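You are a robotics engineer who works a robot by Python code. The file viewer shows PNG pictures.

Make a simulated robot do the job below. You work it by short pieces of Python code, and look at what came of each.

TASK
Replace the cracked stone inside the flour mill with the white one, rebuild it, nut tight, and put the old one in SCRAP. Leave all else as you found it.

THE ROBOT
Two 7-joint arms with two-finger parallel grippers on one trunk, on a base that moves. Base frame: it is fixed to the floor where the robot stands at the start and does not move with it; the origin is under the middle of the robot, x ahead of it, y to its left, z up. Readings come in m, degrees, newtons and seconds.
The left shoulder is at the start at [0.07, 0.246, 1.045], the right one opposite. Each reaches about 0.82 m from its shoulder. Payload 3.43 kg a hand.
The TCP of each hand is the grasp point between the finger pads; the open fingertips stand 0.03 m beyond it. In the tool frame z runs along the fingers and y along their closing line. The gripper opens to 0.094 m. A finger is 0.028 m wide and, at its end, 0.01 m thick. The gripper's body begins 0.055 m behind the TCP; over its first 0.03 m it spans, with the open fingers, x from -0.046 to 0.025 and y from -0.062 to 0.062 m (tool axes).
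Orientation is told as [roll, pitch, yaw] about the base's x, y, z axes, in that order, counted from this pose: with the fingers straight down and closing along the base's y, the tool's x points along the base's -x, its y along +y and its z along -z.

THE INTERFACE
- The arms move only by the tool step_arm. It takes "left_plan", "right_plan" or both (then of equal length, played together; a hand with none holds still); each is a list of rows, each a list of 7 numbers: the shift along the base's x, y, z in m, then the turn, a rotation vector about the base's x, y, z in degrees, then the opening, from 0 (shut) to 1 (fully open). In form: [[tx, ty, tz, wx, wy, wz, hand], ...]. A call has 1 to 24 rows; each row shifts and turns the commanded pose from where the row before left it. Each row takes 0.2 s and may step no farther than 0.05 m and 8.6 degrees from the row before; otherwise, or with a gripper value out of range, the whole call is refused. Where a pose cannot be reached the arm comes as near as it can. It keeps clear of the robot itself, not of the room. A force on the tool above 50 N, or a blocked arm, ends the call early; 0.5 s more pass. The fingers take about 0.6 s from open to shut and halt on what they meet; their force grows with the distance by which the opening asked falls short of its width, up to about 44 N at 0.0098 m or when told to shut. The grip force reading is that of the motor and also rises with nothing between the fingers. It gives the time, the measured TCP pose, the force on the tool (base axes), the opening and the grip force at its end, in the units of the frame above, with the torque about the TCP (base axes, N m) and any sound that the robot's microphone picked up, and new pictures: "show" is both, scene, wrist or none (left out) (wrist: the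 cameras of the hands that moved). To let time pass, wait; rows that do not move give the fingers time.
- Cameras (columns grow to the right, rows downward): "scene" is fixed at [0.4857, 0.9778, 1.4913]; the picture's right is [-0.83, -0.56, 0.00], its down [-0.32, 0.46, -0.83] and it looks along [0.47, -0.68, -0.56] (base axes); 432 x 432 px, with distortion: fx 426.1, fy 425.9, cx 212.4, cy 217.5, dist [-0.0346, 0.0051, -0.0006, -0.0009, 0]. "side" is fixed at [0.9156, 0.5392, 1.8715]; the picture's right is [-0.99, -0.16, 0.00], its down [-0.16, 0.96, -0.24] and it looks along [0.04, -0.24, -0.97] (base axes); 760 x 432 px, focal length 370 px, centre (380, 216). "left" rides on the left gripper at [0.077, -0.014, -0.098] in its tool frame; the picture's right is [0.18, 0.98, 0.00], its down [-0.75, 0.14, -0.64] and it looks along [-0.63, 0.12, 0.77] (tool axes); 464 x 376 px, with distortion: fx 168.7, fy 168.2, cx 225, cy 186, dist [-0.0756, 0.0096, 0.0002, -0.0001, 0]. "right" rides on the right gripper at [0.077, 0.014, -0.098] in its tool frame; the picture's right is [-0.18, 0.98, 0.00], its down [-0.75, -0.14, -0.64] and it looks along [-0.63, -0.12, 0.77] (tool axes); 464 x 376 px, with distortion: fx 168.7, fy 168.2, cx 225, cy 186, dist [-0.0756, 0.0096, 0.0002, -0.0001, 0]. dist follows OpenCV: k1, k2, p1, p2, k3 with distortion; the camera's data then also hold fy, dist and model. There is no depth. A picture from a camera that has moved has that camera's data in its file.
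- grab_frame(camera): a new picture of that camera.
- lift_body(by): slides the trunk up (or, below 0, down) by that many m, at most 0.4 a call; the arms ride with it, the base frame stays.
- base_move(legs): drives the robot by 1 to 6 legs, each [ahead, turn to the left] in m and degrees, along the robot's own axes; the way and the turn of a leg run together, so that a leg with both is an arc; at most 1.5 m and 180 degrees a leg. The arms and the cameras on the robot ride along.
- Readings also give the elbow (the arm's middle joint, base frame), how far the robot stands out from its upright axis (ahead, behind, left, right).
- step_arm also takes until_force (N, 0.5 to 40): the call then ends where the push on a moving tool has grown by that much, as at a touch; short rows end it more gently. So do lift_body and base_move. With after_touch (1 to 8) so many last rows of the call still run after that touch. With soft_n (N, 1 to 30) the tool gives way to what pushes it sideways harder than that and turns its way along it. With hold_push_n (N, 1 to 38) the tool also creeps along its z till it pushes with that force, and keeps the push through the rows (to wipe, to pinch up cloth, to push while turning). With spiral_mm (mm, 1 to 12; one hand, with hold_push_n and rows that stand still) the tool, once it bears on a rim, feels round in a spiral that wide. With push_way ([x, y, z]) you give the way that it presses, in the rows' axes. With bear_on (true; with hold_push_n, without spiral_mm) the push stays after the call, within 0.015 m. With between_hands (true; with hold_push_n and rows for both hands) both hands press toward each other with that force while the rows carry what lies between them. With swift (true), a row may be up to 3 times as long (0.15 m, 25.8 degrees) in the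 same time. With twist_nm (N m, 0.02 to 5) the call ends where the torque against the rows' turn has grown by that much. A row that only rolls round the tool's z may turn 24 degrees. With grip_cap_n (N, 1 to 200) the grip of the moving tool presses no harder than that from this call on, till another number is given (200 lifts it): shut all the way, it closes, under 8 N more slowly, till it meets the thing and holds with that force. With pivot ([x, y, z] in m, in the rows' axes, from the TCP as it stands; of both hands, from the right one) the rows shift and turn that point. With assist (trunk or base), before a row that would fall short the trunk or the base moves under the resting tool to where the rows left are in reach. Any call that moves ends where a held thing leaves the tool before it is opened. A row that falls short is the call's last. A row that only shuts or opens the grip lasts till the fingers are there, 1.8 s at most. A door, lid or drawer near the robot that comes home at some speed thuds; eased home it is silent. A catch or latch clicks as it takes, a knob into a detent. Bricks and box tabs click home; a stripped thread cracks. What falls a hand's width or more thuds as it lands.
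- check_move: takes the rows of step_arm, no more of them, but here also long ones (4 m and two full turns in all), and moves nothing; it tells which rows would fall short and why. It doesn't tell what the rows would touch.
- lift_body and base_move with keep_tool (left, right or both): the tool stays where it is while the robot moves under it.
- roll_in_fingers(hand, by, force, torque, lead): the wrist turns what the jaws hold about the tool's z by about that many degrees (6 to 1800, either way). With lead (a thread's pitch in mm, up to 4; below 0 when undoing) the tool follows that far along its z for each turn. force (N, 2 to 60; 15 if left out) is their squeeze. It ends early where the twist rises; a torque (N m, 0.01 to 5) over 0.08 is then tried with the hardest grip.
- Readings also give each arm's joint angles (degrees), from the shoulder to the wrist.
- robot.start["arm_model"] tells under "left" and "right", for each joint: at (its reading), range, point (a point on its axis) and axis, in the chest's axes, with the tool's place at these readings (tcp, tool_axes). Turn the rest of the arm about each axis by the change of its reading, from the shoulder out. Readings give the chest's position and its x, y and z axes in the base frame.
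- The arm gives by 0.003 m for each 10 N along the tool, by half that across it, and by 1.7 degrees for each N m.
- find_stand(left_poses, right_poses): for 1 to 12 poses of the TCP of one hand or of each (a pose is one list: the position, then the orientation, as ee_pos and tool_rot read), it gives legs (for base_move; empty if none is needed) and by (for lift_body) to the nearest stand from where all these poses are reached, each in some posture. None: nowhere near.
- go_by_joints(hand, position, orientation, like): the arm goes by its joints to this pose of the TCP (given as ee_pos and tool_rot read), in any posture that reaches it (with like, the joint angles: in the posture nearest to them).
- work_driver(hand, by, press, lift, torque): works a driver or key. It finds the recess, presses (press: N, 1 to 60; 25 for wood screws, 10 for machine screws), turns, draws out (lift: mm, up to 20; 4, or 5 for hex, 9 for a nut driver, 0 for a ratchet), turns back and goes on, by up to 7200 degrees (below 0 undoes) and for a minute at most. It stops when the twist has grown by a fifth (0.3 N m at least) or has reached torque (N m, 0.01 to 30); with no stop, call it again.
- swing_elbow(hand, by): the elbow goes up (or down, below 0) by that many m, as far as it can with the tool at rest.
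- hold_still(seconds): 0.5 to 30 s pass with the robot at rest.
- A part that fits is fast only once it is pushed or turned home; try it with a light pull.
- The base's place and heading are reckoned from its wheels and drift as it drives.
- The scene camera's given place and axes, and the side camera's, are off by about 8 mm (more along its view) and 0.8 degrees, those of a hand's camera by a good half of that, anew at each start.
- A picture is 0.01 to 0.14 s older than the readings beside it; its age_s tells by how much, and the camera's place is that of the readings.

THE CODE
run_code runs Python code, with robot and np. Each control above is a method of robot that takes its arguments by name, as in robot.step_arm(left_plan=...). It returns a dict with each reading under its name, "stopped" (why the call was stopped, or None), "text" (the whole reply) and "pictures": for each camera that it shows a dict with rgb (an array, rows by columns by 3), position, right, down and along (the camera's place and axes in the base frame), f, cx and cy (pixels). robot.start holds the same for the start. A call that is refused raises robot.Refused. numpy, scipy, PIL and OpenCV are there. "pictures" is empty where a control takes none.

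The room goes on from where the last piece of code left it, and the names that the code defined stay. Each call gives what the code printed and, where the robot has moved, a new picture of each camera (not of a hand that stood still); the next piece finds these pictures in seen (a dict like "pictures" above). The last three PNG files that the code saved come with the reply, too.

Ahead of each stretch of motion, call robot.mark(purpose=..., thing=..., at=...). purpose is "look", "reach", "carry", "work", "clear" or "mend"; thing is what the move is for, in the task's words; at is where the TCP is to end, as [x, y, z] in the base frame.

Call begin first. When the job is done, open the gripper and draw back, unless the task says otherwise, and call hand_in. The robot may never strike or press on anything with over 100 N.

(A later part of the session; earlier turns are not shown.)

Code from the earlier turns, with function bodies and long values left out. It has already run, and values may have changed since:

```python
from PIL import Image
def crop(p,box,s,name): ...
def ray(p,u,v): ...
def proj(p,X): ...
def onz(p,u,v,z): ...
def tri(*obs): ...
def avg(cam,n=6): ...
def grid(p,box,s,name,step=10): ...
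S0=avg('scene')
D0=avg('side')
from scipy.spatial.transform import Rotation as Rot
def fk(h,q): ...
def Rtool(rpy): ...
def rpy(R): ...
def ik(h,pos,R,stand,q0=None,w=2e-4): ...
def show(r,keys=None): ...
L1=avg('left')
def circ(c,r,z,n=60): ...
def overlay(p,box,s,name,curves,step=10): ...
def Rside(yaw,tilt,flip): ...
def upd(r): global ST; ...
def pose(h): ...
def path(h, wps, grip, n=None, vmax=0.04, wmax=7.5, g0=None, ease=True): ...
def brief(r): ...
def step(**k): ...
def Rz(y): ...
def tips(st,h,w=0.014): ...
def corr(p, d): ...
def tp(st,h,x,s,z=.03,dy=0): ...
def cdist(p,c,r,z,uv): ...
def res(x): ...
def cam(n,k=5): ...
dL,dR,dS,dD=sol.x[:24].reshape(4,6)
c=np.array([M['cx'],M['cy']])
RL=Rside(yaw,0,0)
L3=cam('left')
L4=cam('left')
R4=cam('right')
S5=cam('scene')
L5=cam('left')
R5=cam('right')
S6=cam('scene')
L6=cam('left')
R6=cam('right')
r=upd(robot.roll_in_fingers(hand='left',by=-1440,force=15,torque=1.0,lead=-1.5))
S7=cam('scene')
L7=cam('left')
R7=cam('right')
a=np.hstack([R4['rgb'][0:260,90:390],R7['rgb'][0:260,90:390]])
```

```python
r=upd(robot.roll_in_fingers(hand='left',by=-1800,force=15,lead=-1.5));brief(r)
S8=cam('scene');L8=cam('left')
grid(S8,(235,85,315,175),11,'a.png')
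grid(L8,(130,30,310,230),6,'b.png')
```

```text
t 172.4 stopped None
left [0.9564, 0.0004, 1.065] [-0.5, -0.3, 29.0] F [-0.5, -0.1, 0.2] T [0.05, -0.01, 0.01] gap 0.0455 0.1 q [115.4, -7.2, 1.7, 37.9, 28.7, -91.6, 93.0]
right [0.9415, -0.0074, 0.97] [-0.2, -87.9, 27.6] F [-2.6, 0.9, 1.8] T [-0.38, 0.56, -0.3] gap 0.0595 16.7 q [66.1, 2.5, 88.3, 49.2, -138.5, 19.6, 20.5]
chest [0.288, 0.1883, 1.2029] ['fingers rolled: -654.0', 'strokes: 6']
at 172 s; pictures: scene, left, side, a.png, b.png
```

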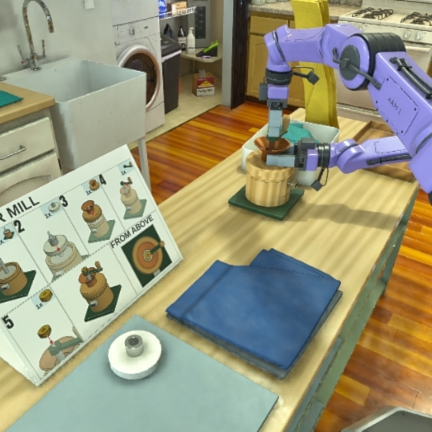

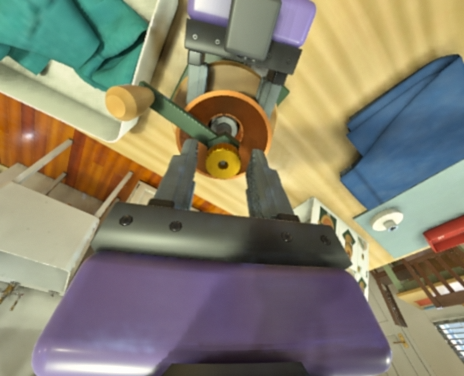

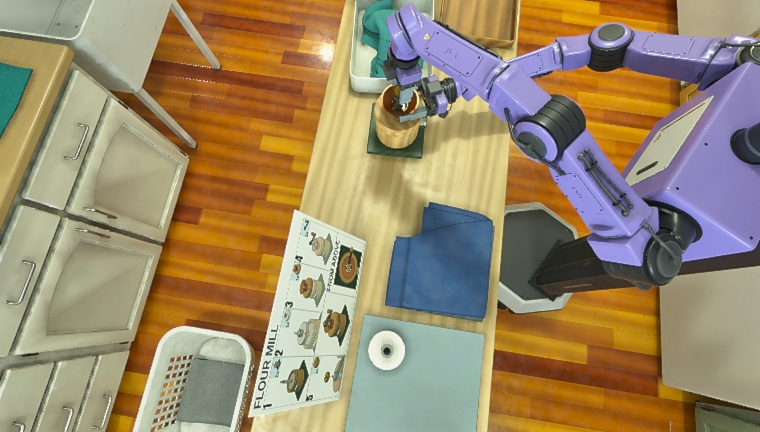

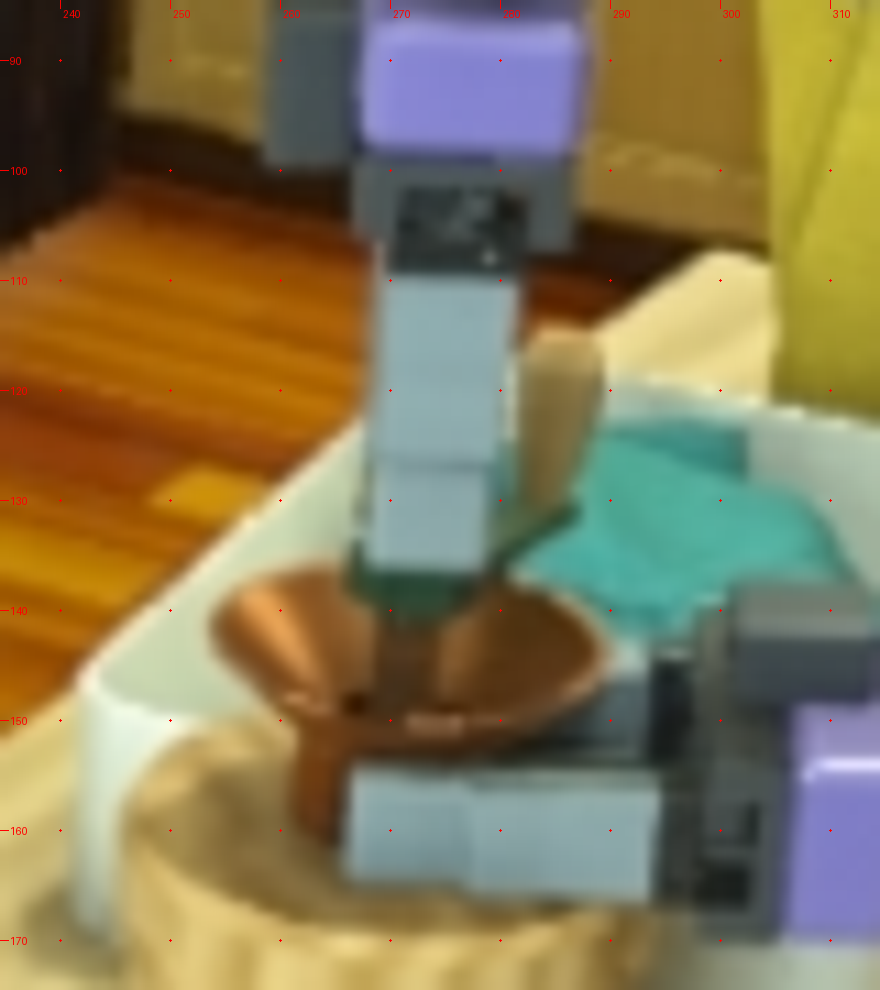

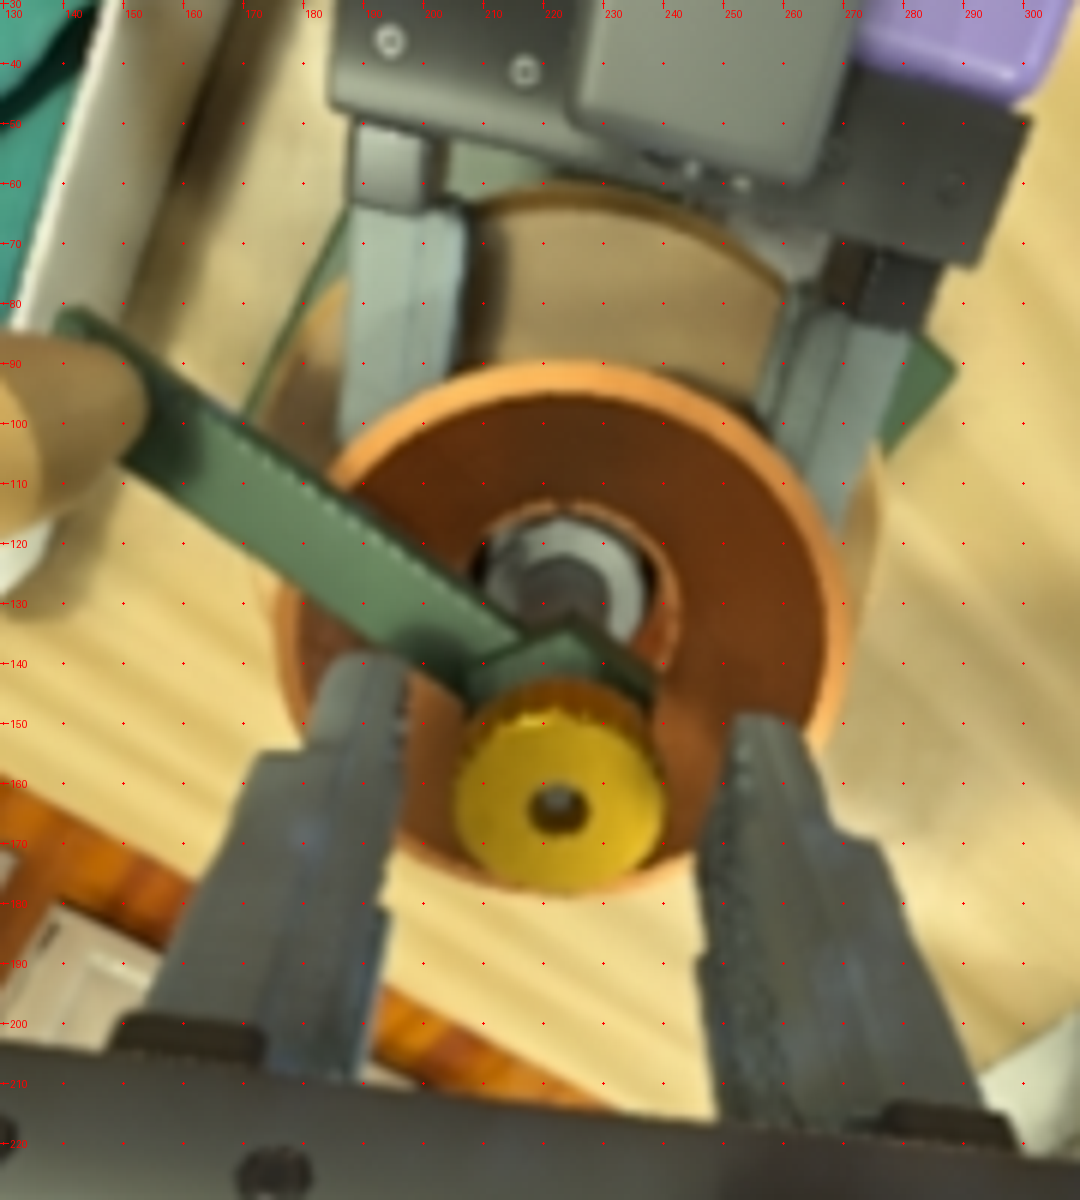

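```python
print(r['text'][-300:])
def axz(p,uv,c_=None):
    c_=c if c_ is None else c_
    o,d=ray(p,*uv);t=((c_-o[:2])@d[:2])/(d[:2]@d[:2]);return (o+t*d).round(4)
for n,p,uv in [('L3',L3,(222.4,150.4)),('L4',L4,(223.6,166.3)),('L5',L5,(223.3,166.2)),('L6',L6,(222.7,166.2)),('L7',L7,(223,165.8)),('L8',L8,(222.5,164.2))]: print(n,axz(p,uv))
D8=cam('side')
ims=[grid(p,(198,135,248,187),9,None,5) for p in (L5,L6,L7,L8)]
W=Image.new('RGB',(900,936));[W.paste(im,(450*(i%2),468*(i//2))) for i,im in enumerate(ims)];W.save('a.png')
grid(D8,(375,55,440,130),12,'b.png')
grid(L8,(310,170,464,290),8,'c.png')
```

```text
44, 1.0855]
trunk travel left (down, up): [-0.784, 0.056]
robot x, y, heading: [0.2893, 0.1909, -29.8]
stands out: [0.73, 0.272, 0.309, 0.309]
chest position: [0.288, 0.1883, 1.2029]
chest axes: [[0.8682, -0.4963, 0.0001], [0.4963, 0.8682, 0.0], [-0.0001, 0.0, 1.0]]
fingers rolled: -654.0
strokes: 6
L3 [0.9566 0.0011 1.039 ]
L4 [0.9568 0.0012 1.037 ]
L5 [0.9572 0.0013 1.0358]
L6 [0.9581 0.0015 1.039 ]
L7 [0.9574 0.0013 1.0417]
L8 [9.5720e-01 8.0000e-04 1.0426e+00]
at 172 s; pictures: a.png, b.png, c.png
```

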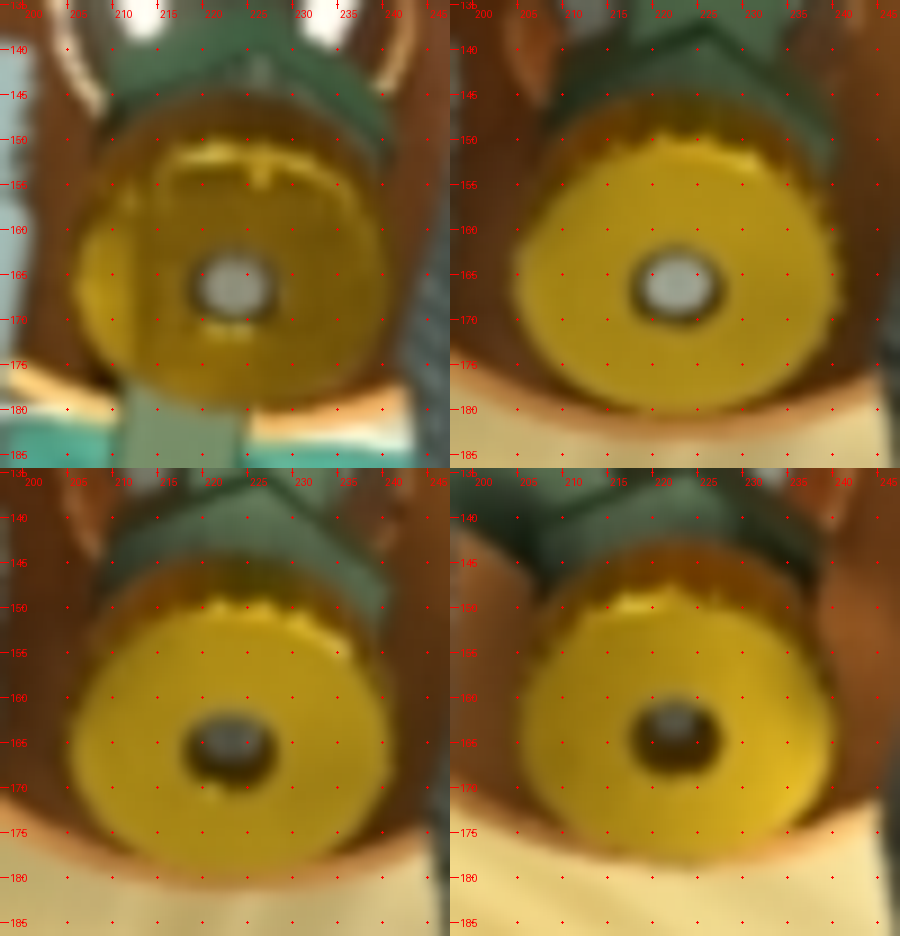

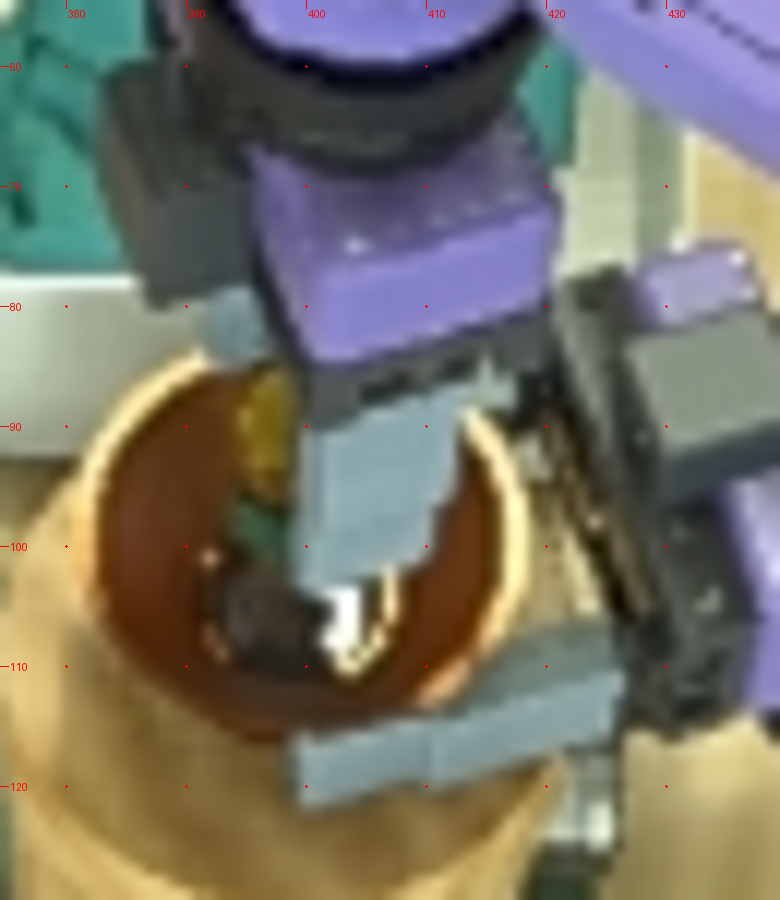

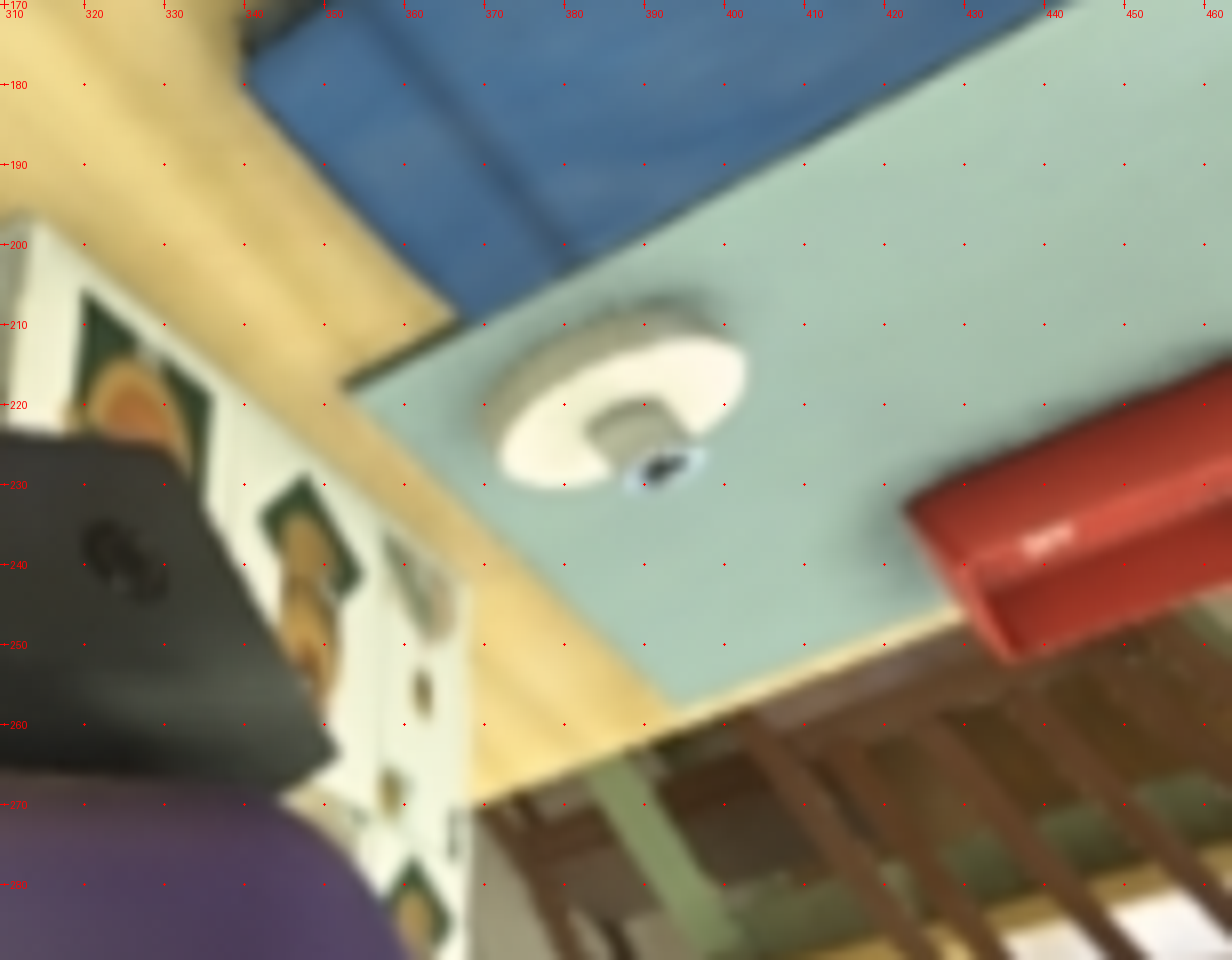

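```python
robot.mark(purpose='work',thing='nut',at=[*c,1.062])
rows=[[0,0,-0.003/6,0,0,-116/6,0.47]]*6
r=step(left_plan=rows)
S9=cam('scene');L9=cam('left')
ims=[grid(p,(255,115,295,150),15,None,5) for p in (S5,S6,S7,S9)]
W=Image.new('RGB',(1200,1050));[W.paste(im,(600*(i%2),525*(i//2))) for i,im in enumerate(ims)];W.save('a.png')
grid(L9,(180,115,270,200),11,'b.png',5)
```

```text
t 174.2 stopped None
left [0.9562, 0.0012, 1.0624] [-0.6, -0.4, -87.0] F [0.0, 0.2, 0.8] T [0.02, 0.0, -0.04] gap 0.0447 0.0 q [113.1, -1.1, 18.7, 36.1, 11.9, -94.2, -17.1]
right [0.9415, -0.0074, 0.97] [-0.4, -87.9, 27.8] F [-1.7, 0.4, 0.3] T [-0.02, -0.29, -0.31] gap 0.0595 16.5 q [66.1, 2.5, 88.3, 49.2, -138.5, 19.6, 20.4]
chest [0.2879, 0.1884, 1.2029] ["left joints allow a turn about the tool's z of: [170.0, -200.0]"]
at 174 s; pictures: scene, left, side, a.png, b.png
```

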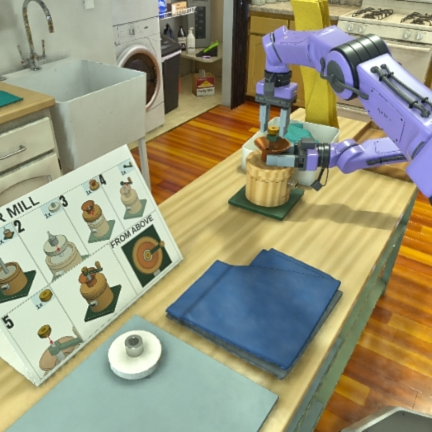

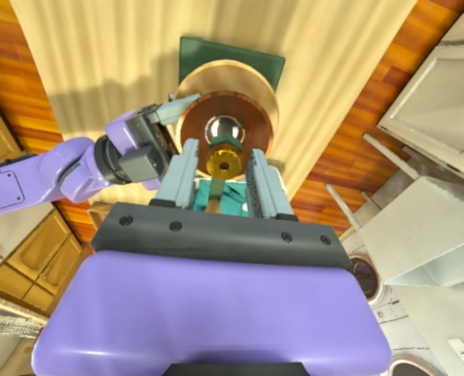

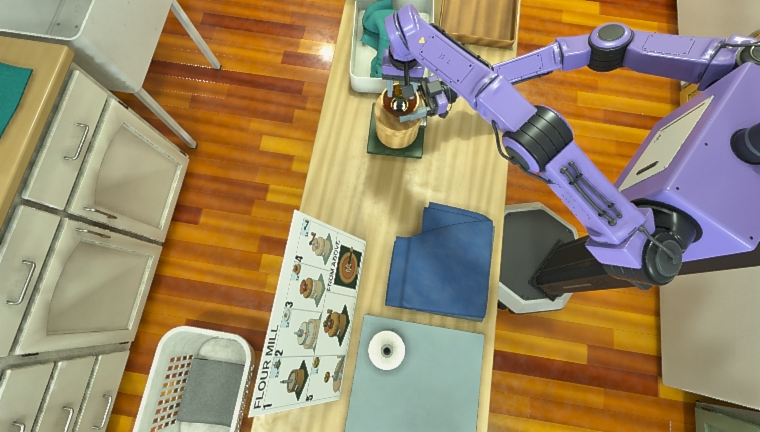

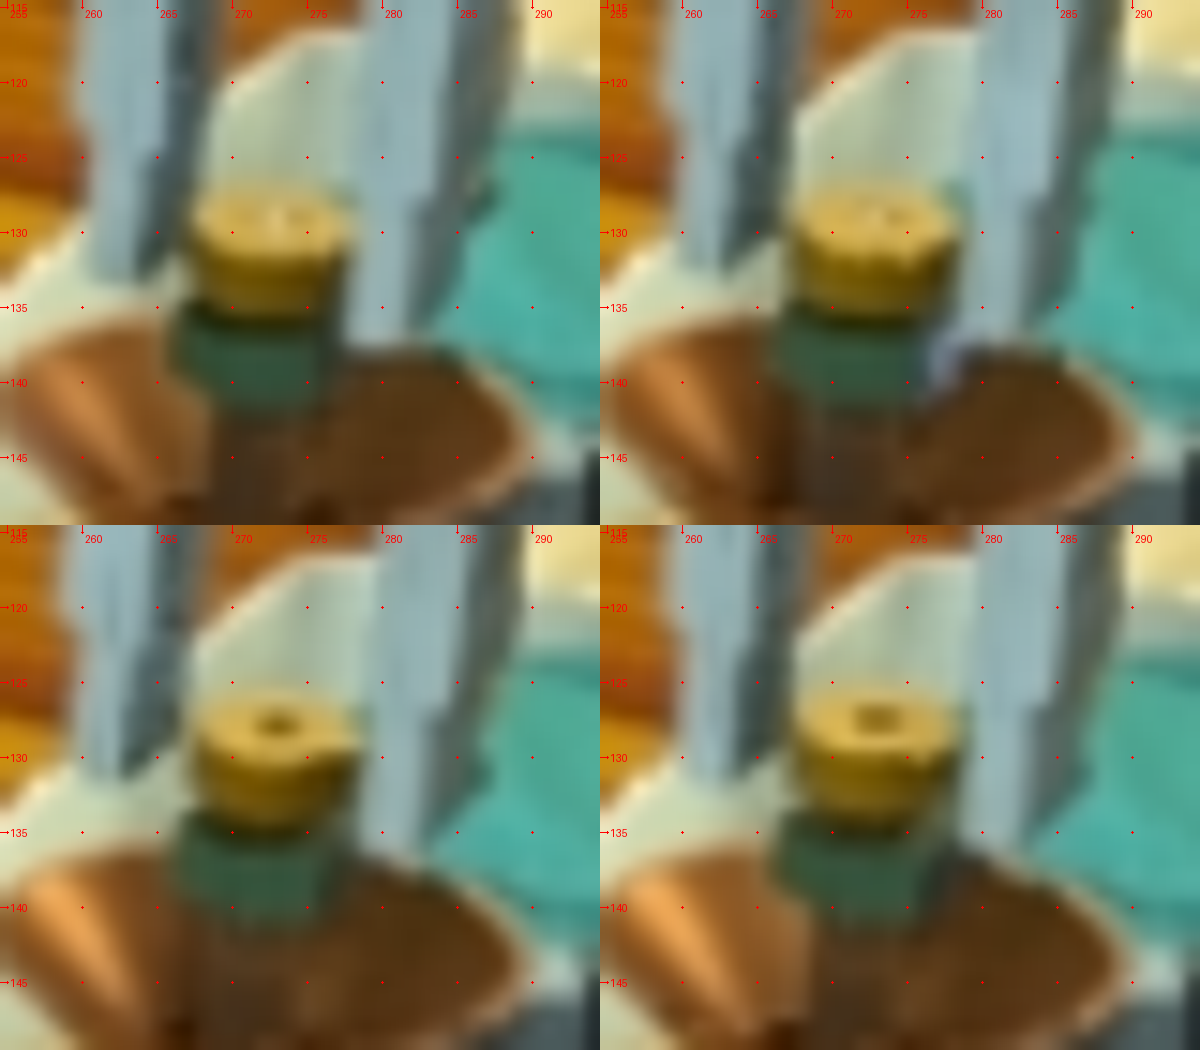

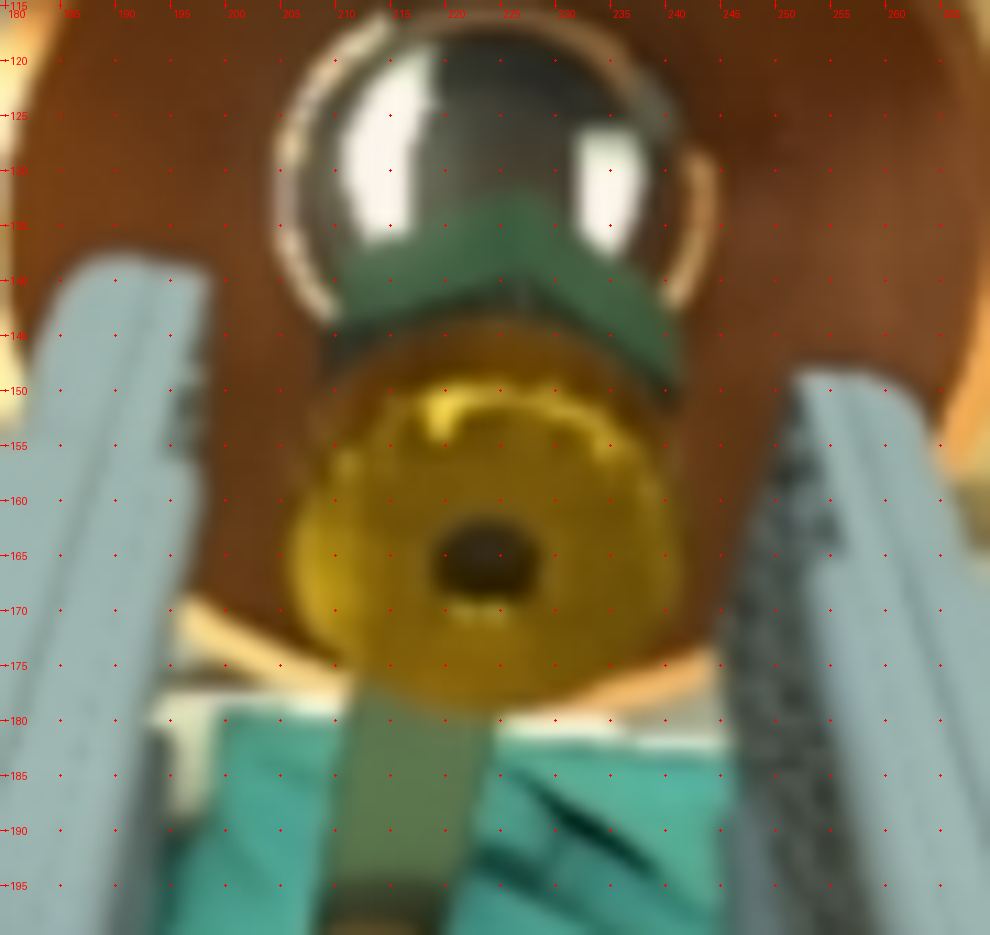

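```python
r=step(left_plan=[[0,0,0,0,0,0,0.0]]*2,grip_cap_n=25)
L10=cam('left',3)
r=step(left_plan=[[0,0,0.0008/9,0,0,20,0.0]]*9,twist_nm=0.5)
r=step(left_plan=[[0,0,0.003,0,0,0,0.0]]*4,until_force=6)
S11=cam('scene');L11=cam('left')
grid(S11,(245,100,305,160),14,'a.png',5);grid(L11,(180,115,270,200),11,'b.png',5)
```

```text
t 175.8 stopped None
left [0.9567, 0.0014, 1.0625] [-0.5, -0.4, -87.0] F [1.5, -0.4, 0.9] T [-0.01, -0.03, 0.0] gap 0.029 25.8 q [113.1, -1.0, 18.7, 36.2, 11.8, -94.0, -17.2]
right [0.9415, -0.0074, 0.97] [0.3, -87.9, 27.1] F [-1.8, -0.8, 0.2] T [0.15, -0.45, 0.08] gap 0.0595 16.9 q [66.0, 2.5, 88.4, 49.2, -138.5, 19.6, 20.4]
chest [0.2881, 0.1883, 1.2029] ["left joints allow a turn about the tool's z of: [170.0, -200.0]"]
t 178.2 stopped None
left [0.9564, 0.0007, 1.0625] [-0.4, -0.4, 93.0] F [0.6, -0.7, 0.0] T [0.0, 0.0, 0.0] gap 0.029 25.6 q [114.2, -10.2, -6.5, 36.5, 37.6, -93.1, 155.2]
right [0.9414, -0.0074, 0.97] [-0.4, -87.9, 27.6] F [-1.6, 0.1, 0.0] T [0.07, 0.13, 0.18] gap 0.06 17.2 q [65.9, 2.5, 88.5, 49.3, -138.4, 19.5, 20.2]
chest [0.288, 0.1883, 1.2029] ["left joints allow a turn about the tool's z of: [350.0, -20.0]"]
t 179.5 stopped None
left [0.9568, 0.001, 1.0751] [-0.3, -0.5, 92.9] F [0.3, -0.8, -1.4] T [0.0, -0.02, -0.03] gap 0.029 25.1 q [114.9, -10.0, -6.1, 35.6, 38.1, -95.1, 156.1]
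right [0.9414, -0.0075, 0.97] [0.0, -87.9, 27.4] F [-0.1, 1.0, -0.1] T [0.03, -0.42, -0.3] gap 0.06 17.3 q [66.0, 2.5, 88.5, 49.3, -138.4, 19.5, 20.2]
chest [0.2879, 0.1883, 1.2029] ["left joints allow a turn about the tool's z of: [350.0, -20.0]"]
at 179 s; pictures: scene, left, side, a.png, b.png
```

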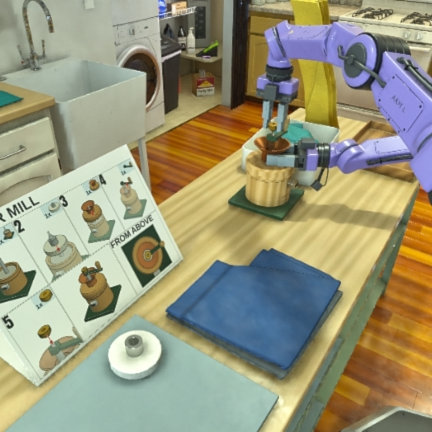

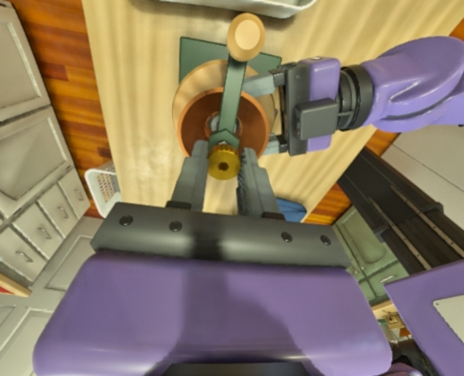

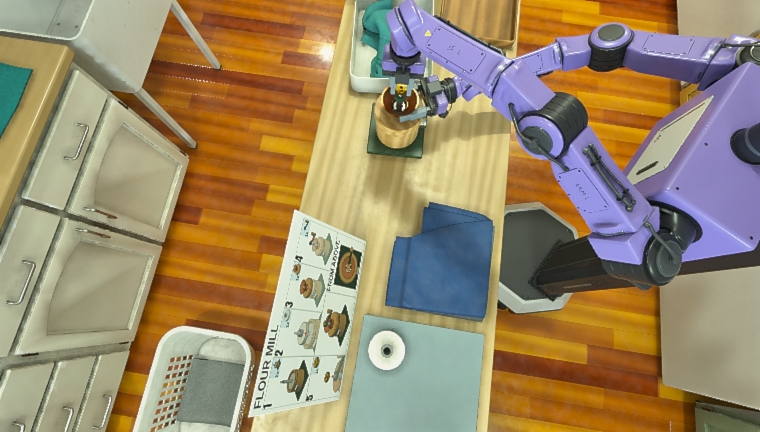

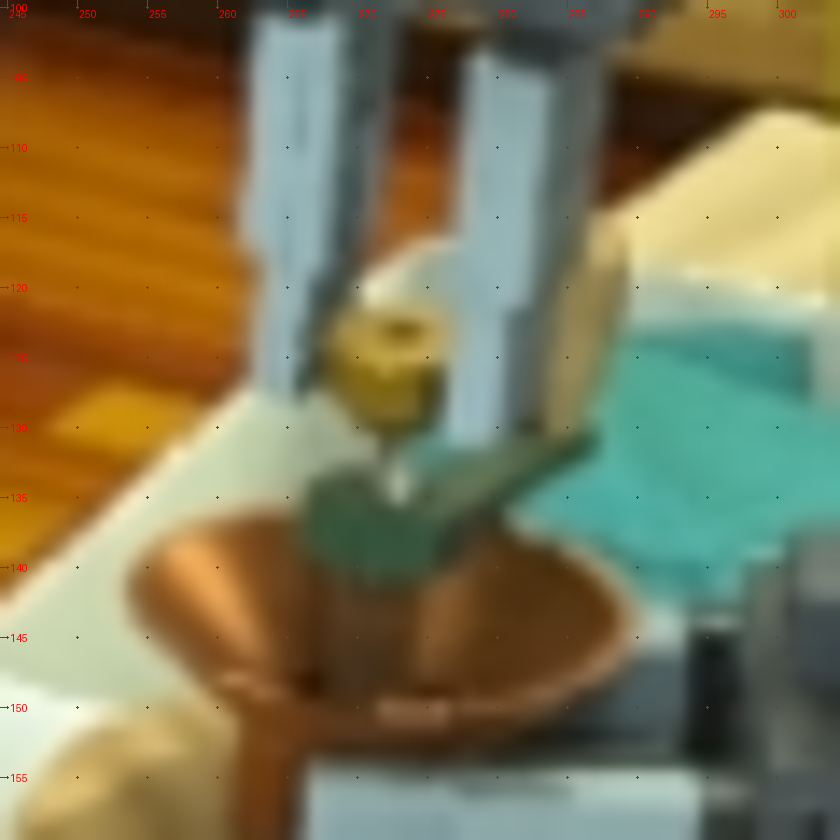

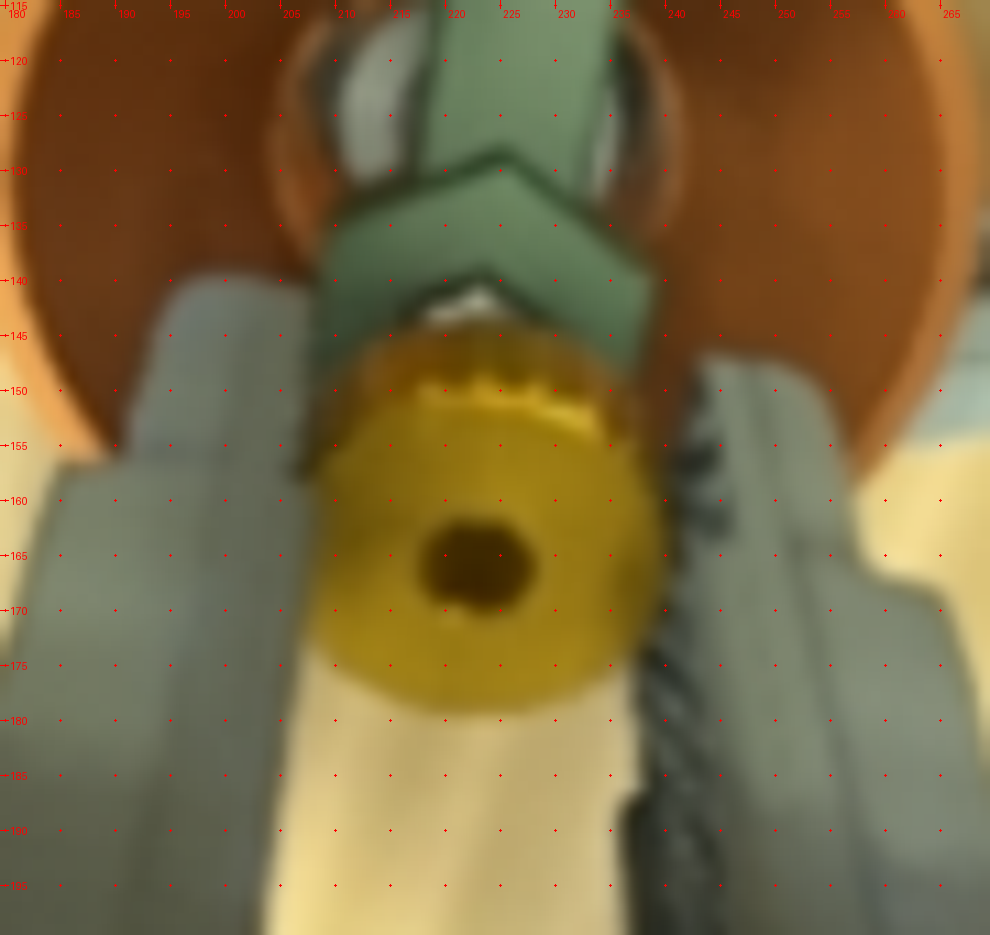

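```python
Sc,Dc=corr(S0,dS),corr(D0,dD);L1c=corr(L1,dL)
print('mat corner',tri((Dc,363.5,313.7),(Sc,135,313.5),(L1c,365,75.5),(L8,352.5,217.5)))
print('hub',tri((Dc,386.4,350.5),(Sc,133,341),(L1c,418,33.5),(L8,392.3,228)))
print('stone top',tri((Dc,386.1,349.7),(Sc,134.3,351.3)))
print('plate bottom',tri((Dc,421,158),(Sc,281,220)))
zt=.826
for n,uv in dict(jeans=(430,203),j2=(492,218),j3=(395,237),j3b=(423,232),sheet=(366,240),sheet2=(341,400),tub=(428,95),edge=(497,310)).items(): print(n,onz(Dc,*uv,zt).round(3))
NP=np.array([0.83,0.135])
pl=path('left',[((*c,1.092),Rz(85)),((0.90,0.125,1.07),Rz(35)),((*NP,0.96),Rz(3)),((*NP,0.875),Rz(0))],0.0)
print(len(pl),robot.check_move(left_plan=pl)['text'])
```

```text
mat corner (array([0.9595, 0.5542, 0.8239]), [0.0026, 0.0045, 0.0037, 0.0039])
hub (array([0.8853, 0.6339, 0.8729]), [0.0017, 0.0022, 0.0033, 0.0024])
stone top (array([0.8869, 0.6344, 0.8466]), [0.0002, 0.0002])
plate bottom (array([0.8698, 0.0794, 0.8271]), [0.0001, 0.0001])
jeans [0.825 0.215 0.826]
j2 [0.641 0.23  0.826]
j3 [0.91  0.332 0.826]
j3b [0.833 0.304 0.826]
sheet [0.99  0.354 0.826]
sheet2 [0.981 0.776 0.826]
tub [ 0.877 -0.137  0.826]
edge [0.605 0.486 0.826]
16 every row is in reach
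at 179 s; pictures: scene, side
```

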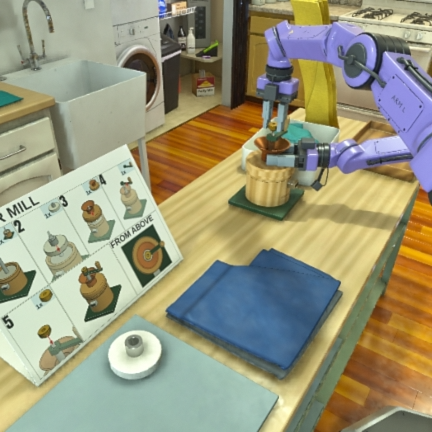

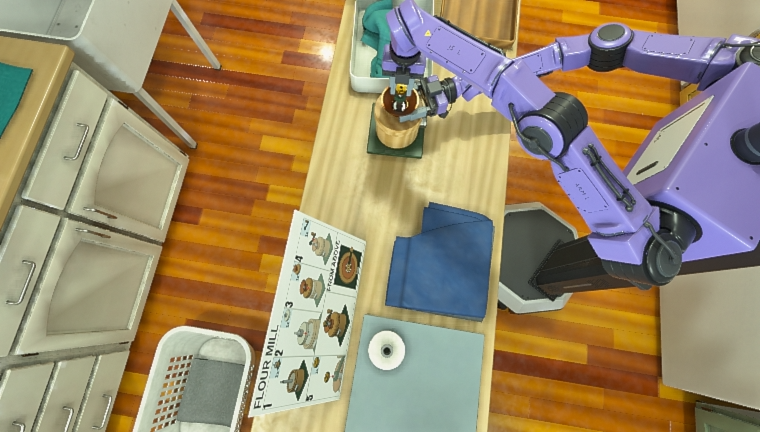

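```python
robot.mark(purpose='carry',thing='nut',at=[*NP,0.858])
r=step(left_plan=pl)
r=step(left_plan=[[0,0,-0.004,0,0,0,0.0]]*7,until_force=3)
L12=cam('left');grid(L12,(170,105,280,210),9,'a.png',5)
```

```text
t 183.1 stopped None
left [0.8294, 0.1345, 0.8732] [-0.2, 0.2, 0.3] F [0.3, -0.1, -0.3] T [0.01, 0.04, 0.03] gap 0.029 25.0 q [125.8, 1.2, 4.5, 99.2, -0.9, -31.4, 47.6]
right [0.9414, -0.0074, 0.97] [-0.2, -87.9, 27.5] F [-2.0, -0.1, 0.3] T [-0.1, 0.5, 0.13] gap 0.06 17.0 q [65.9, 2.5, 88.6, 49.3, -138.4, 19.4, 20.2]
chest [0.288, 0.1883, 1.2029] ["left joints allow a turn about the tool's z of: [270.0, -140.0]"]
t 185.2 stopped stopped in row 7 (left hand): the force on the tool changed by as much as was asked; the commanded pose now lies on the row's line, as far along as the tool got
left [0.831, 0.136, 0.8536] [-0.2, 0.2, 0.3] F [0.6, -0.6, 0.2] T [-0.01, 0.01, 0.0] gap 0.029 25.4 q [122.3, 0.8, 4.3, 97.4, -1.3, -29.2, 46.9]
right [0.9414, -0.0075, 0.97] [0.1, -87.9, 27.2] F [-0.9, 0.8, 2.1] T [-0.33, 0.24, -0.32] gap 0.06 17.0 q [65.9, 2.6, 88.6, 49.4, -138.4, 19.3, 20.1]
chest [0.288, 0.1884, 1.2028] ["left joints allow a turn about the tool's z of: [270.0, -140.0]", "stopped in row 7 (left hand): the force on the tool changed by as much as was asked; the commanded pose now lies on the row's line, as far along as the tool got"]
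at 185 s; pictures: scene, left, side, a.png
```

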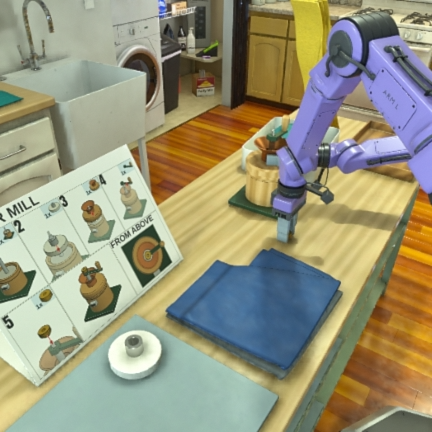

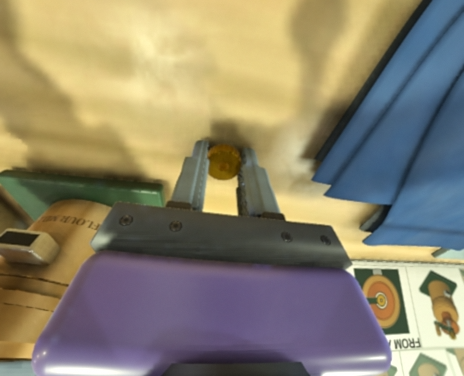

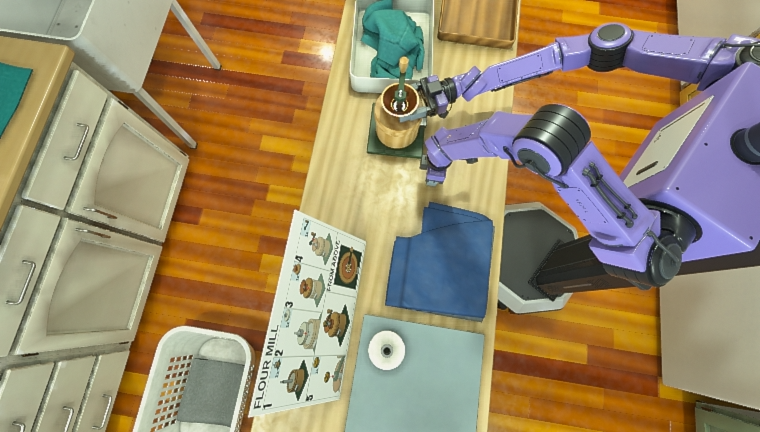

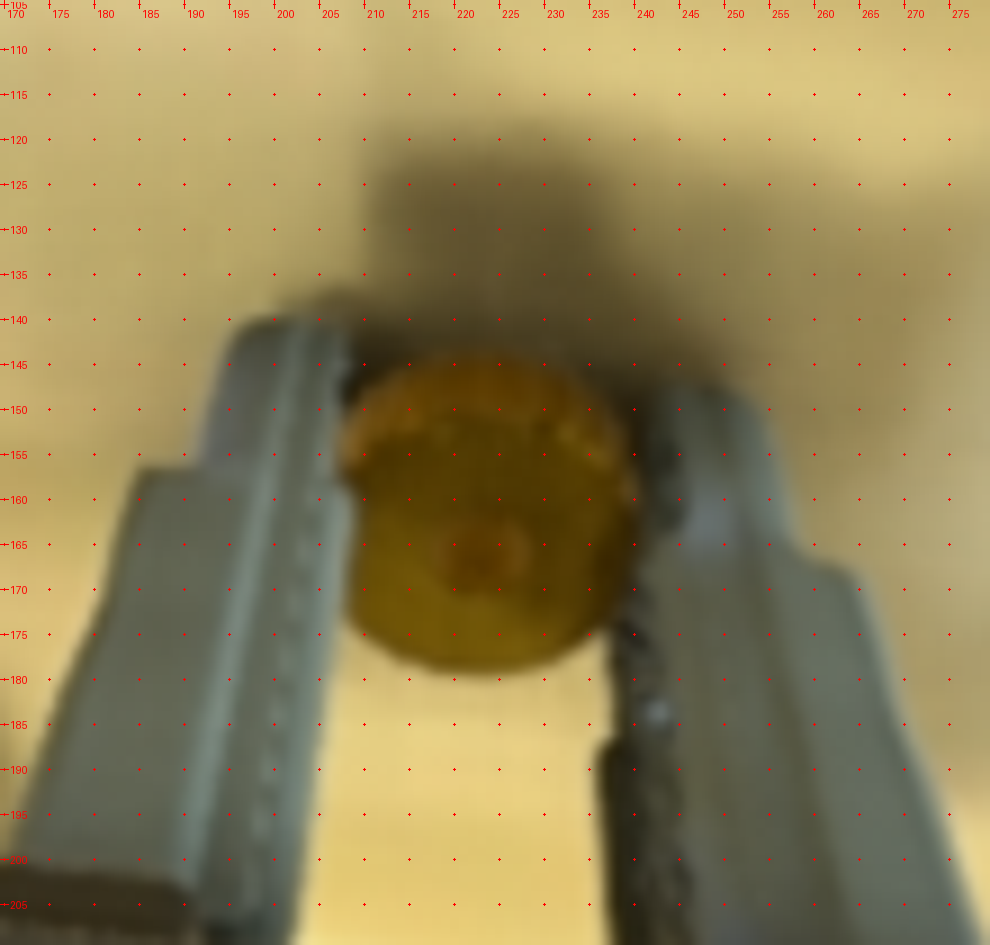

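```python
NUTP=pose('left')[0].copy()
S12=cam('scene');D12=cam('side')
robot.mark(purpose='clear',thing='nut',at=[*NP,0.96])
r=step(left_plan=[[0,0,0,0,0,0,0.48]]*2)
L13=cam('left',3)
robot.mark(purpose='reach',thing='crank',at=[*c,1.04])
pl=path('left',[((*NP,0.97),Rz(-8)),((0.895,0.115,1.085),Rz(-55)),((*c,1.095),Rz(-86.5)),((*c,1.08),None)],0.48)
r=step(left_plan=pl)
L14=cam('left');S14=cam('scene')
grid(L14,(180,105,270,215),10,'a.png',5);grid(S12,(250,105,300,155),18,'b.png',5);grid(D12,(378,52,425,118),15,'c.png',5)
```

```text
t 185.9 stopped None
left [0.831, 0.136, 0.8535] [-0.2, 0.2, 0.2] F [0.2, -0.1, -0.7] T [0.04, -0.02, -0.01] gap 0.045 0.0 q [122.3, 0.8, 4.3, 97.4, -1.3, -29.2, 46.9]
right [0.9413, -0.0075, 0.97] [-0.1, -87.9, 27.5] F [-2.8, 0.3, 1.7] T [-0.06, 0.1, 0.15] gap 0.0598 17.0 q [65.8, 2.6, 88.8, 49.5, -138.3, 19.2, 20.0]
chest [0.2881, 0.1883, 1.2029] ["left joints allow a turn about the tool's z of: [270.0, -140.0]"]
t 189.5 stopped None
left [0.9564, 0.0014, 1.081] [0.2, -0.1, -86.6] F [0.1, 1.2, 0.6] T [0.0, -0.01, -0.02] gap 0.045 0.1 q [113.4, 2.2, 29.3, 36.4, 1.6, -97.4, -12.0]
right [0.9412, -0.0075, 0.97] [-0.2, -87.9, 27.4] F [-2.0, 1.4, 1.1] T [-0.1, 0.19, -0.42] gap 0.0598 17.2 q [65.7, 2.6, 89.1, 49.6, -138.2, 18.9, 19.7]
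chest [0.2877, 0.1884, 1.2029] ["left joints allow a turn about the tool's z of: [170.0, -190.0]"]
at 190 s; pictures: scene, left, side, a.png, b.png, c.png
```

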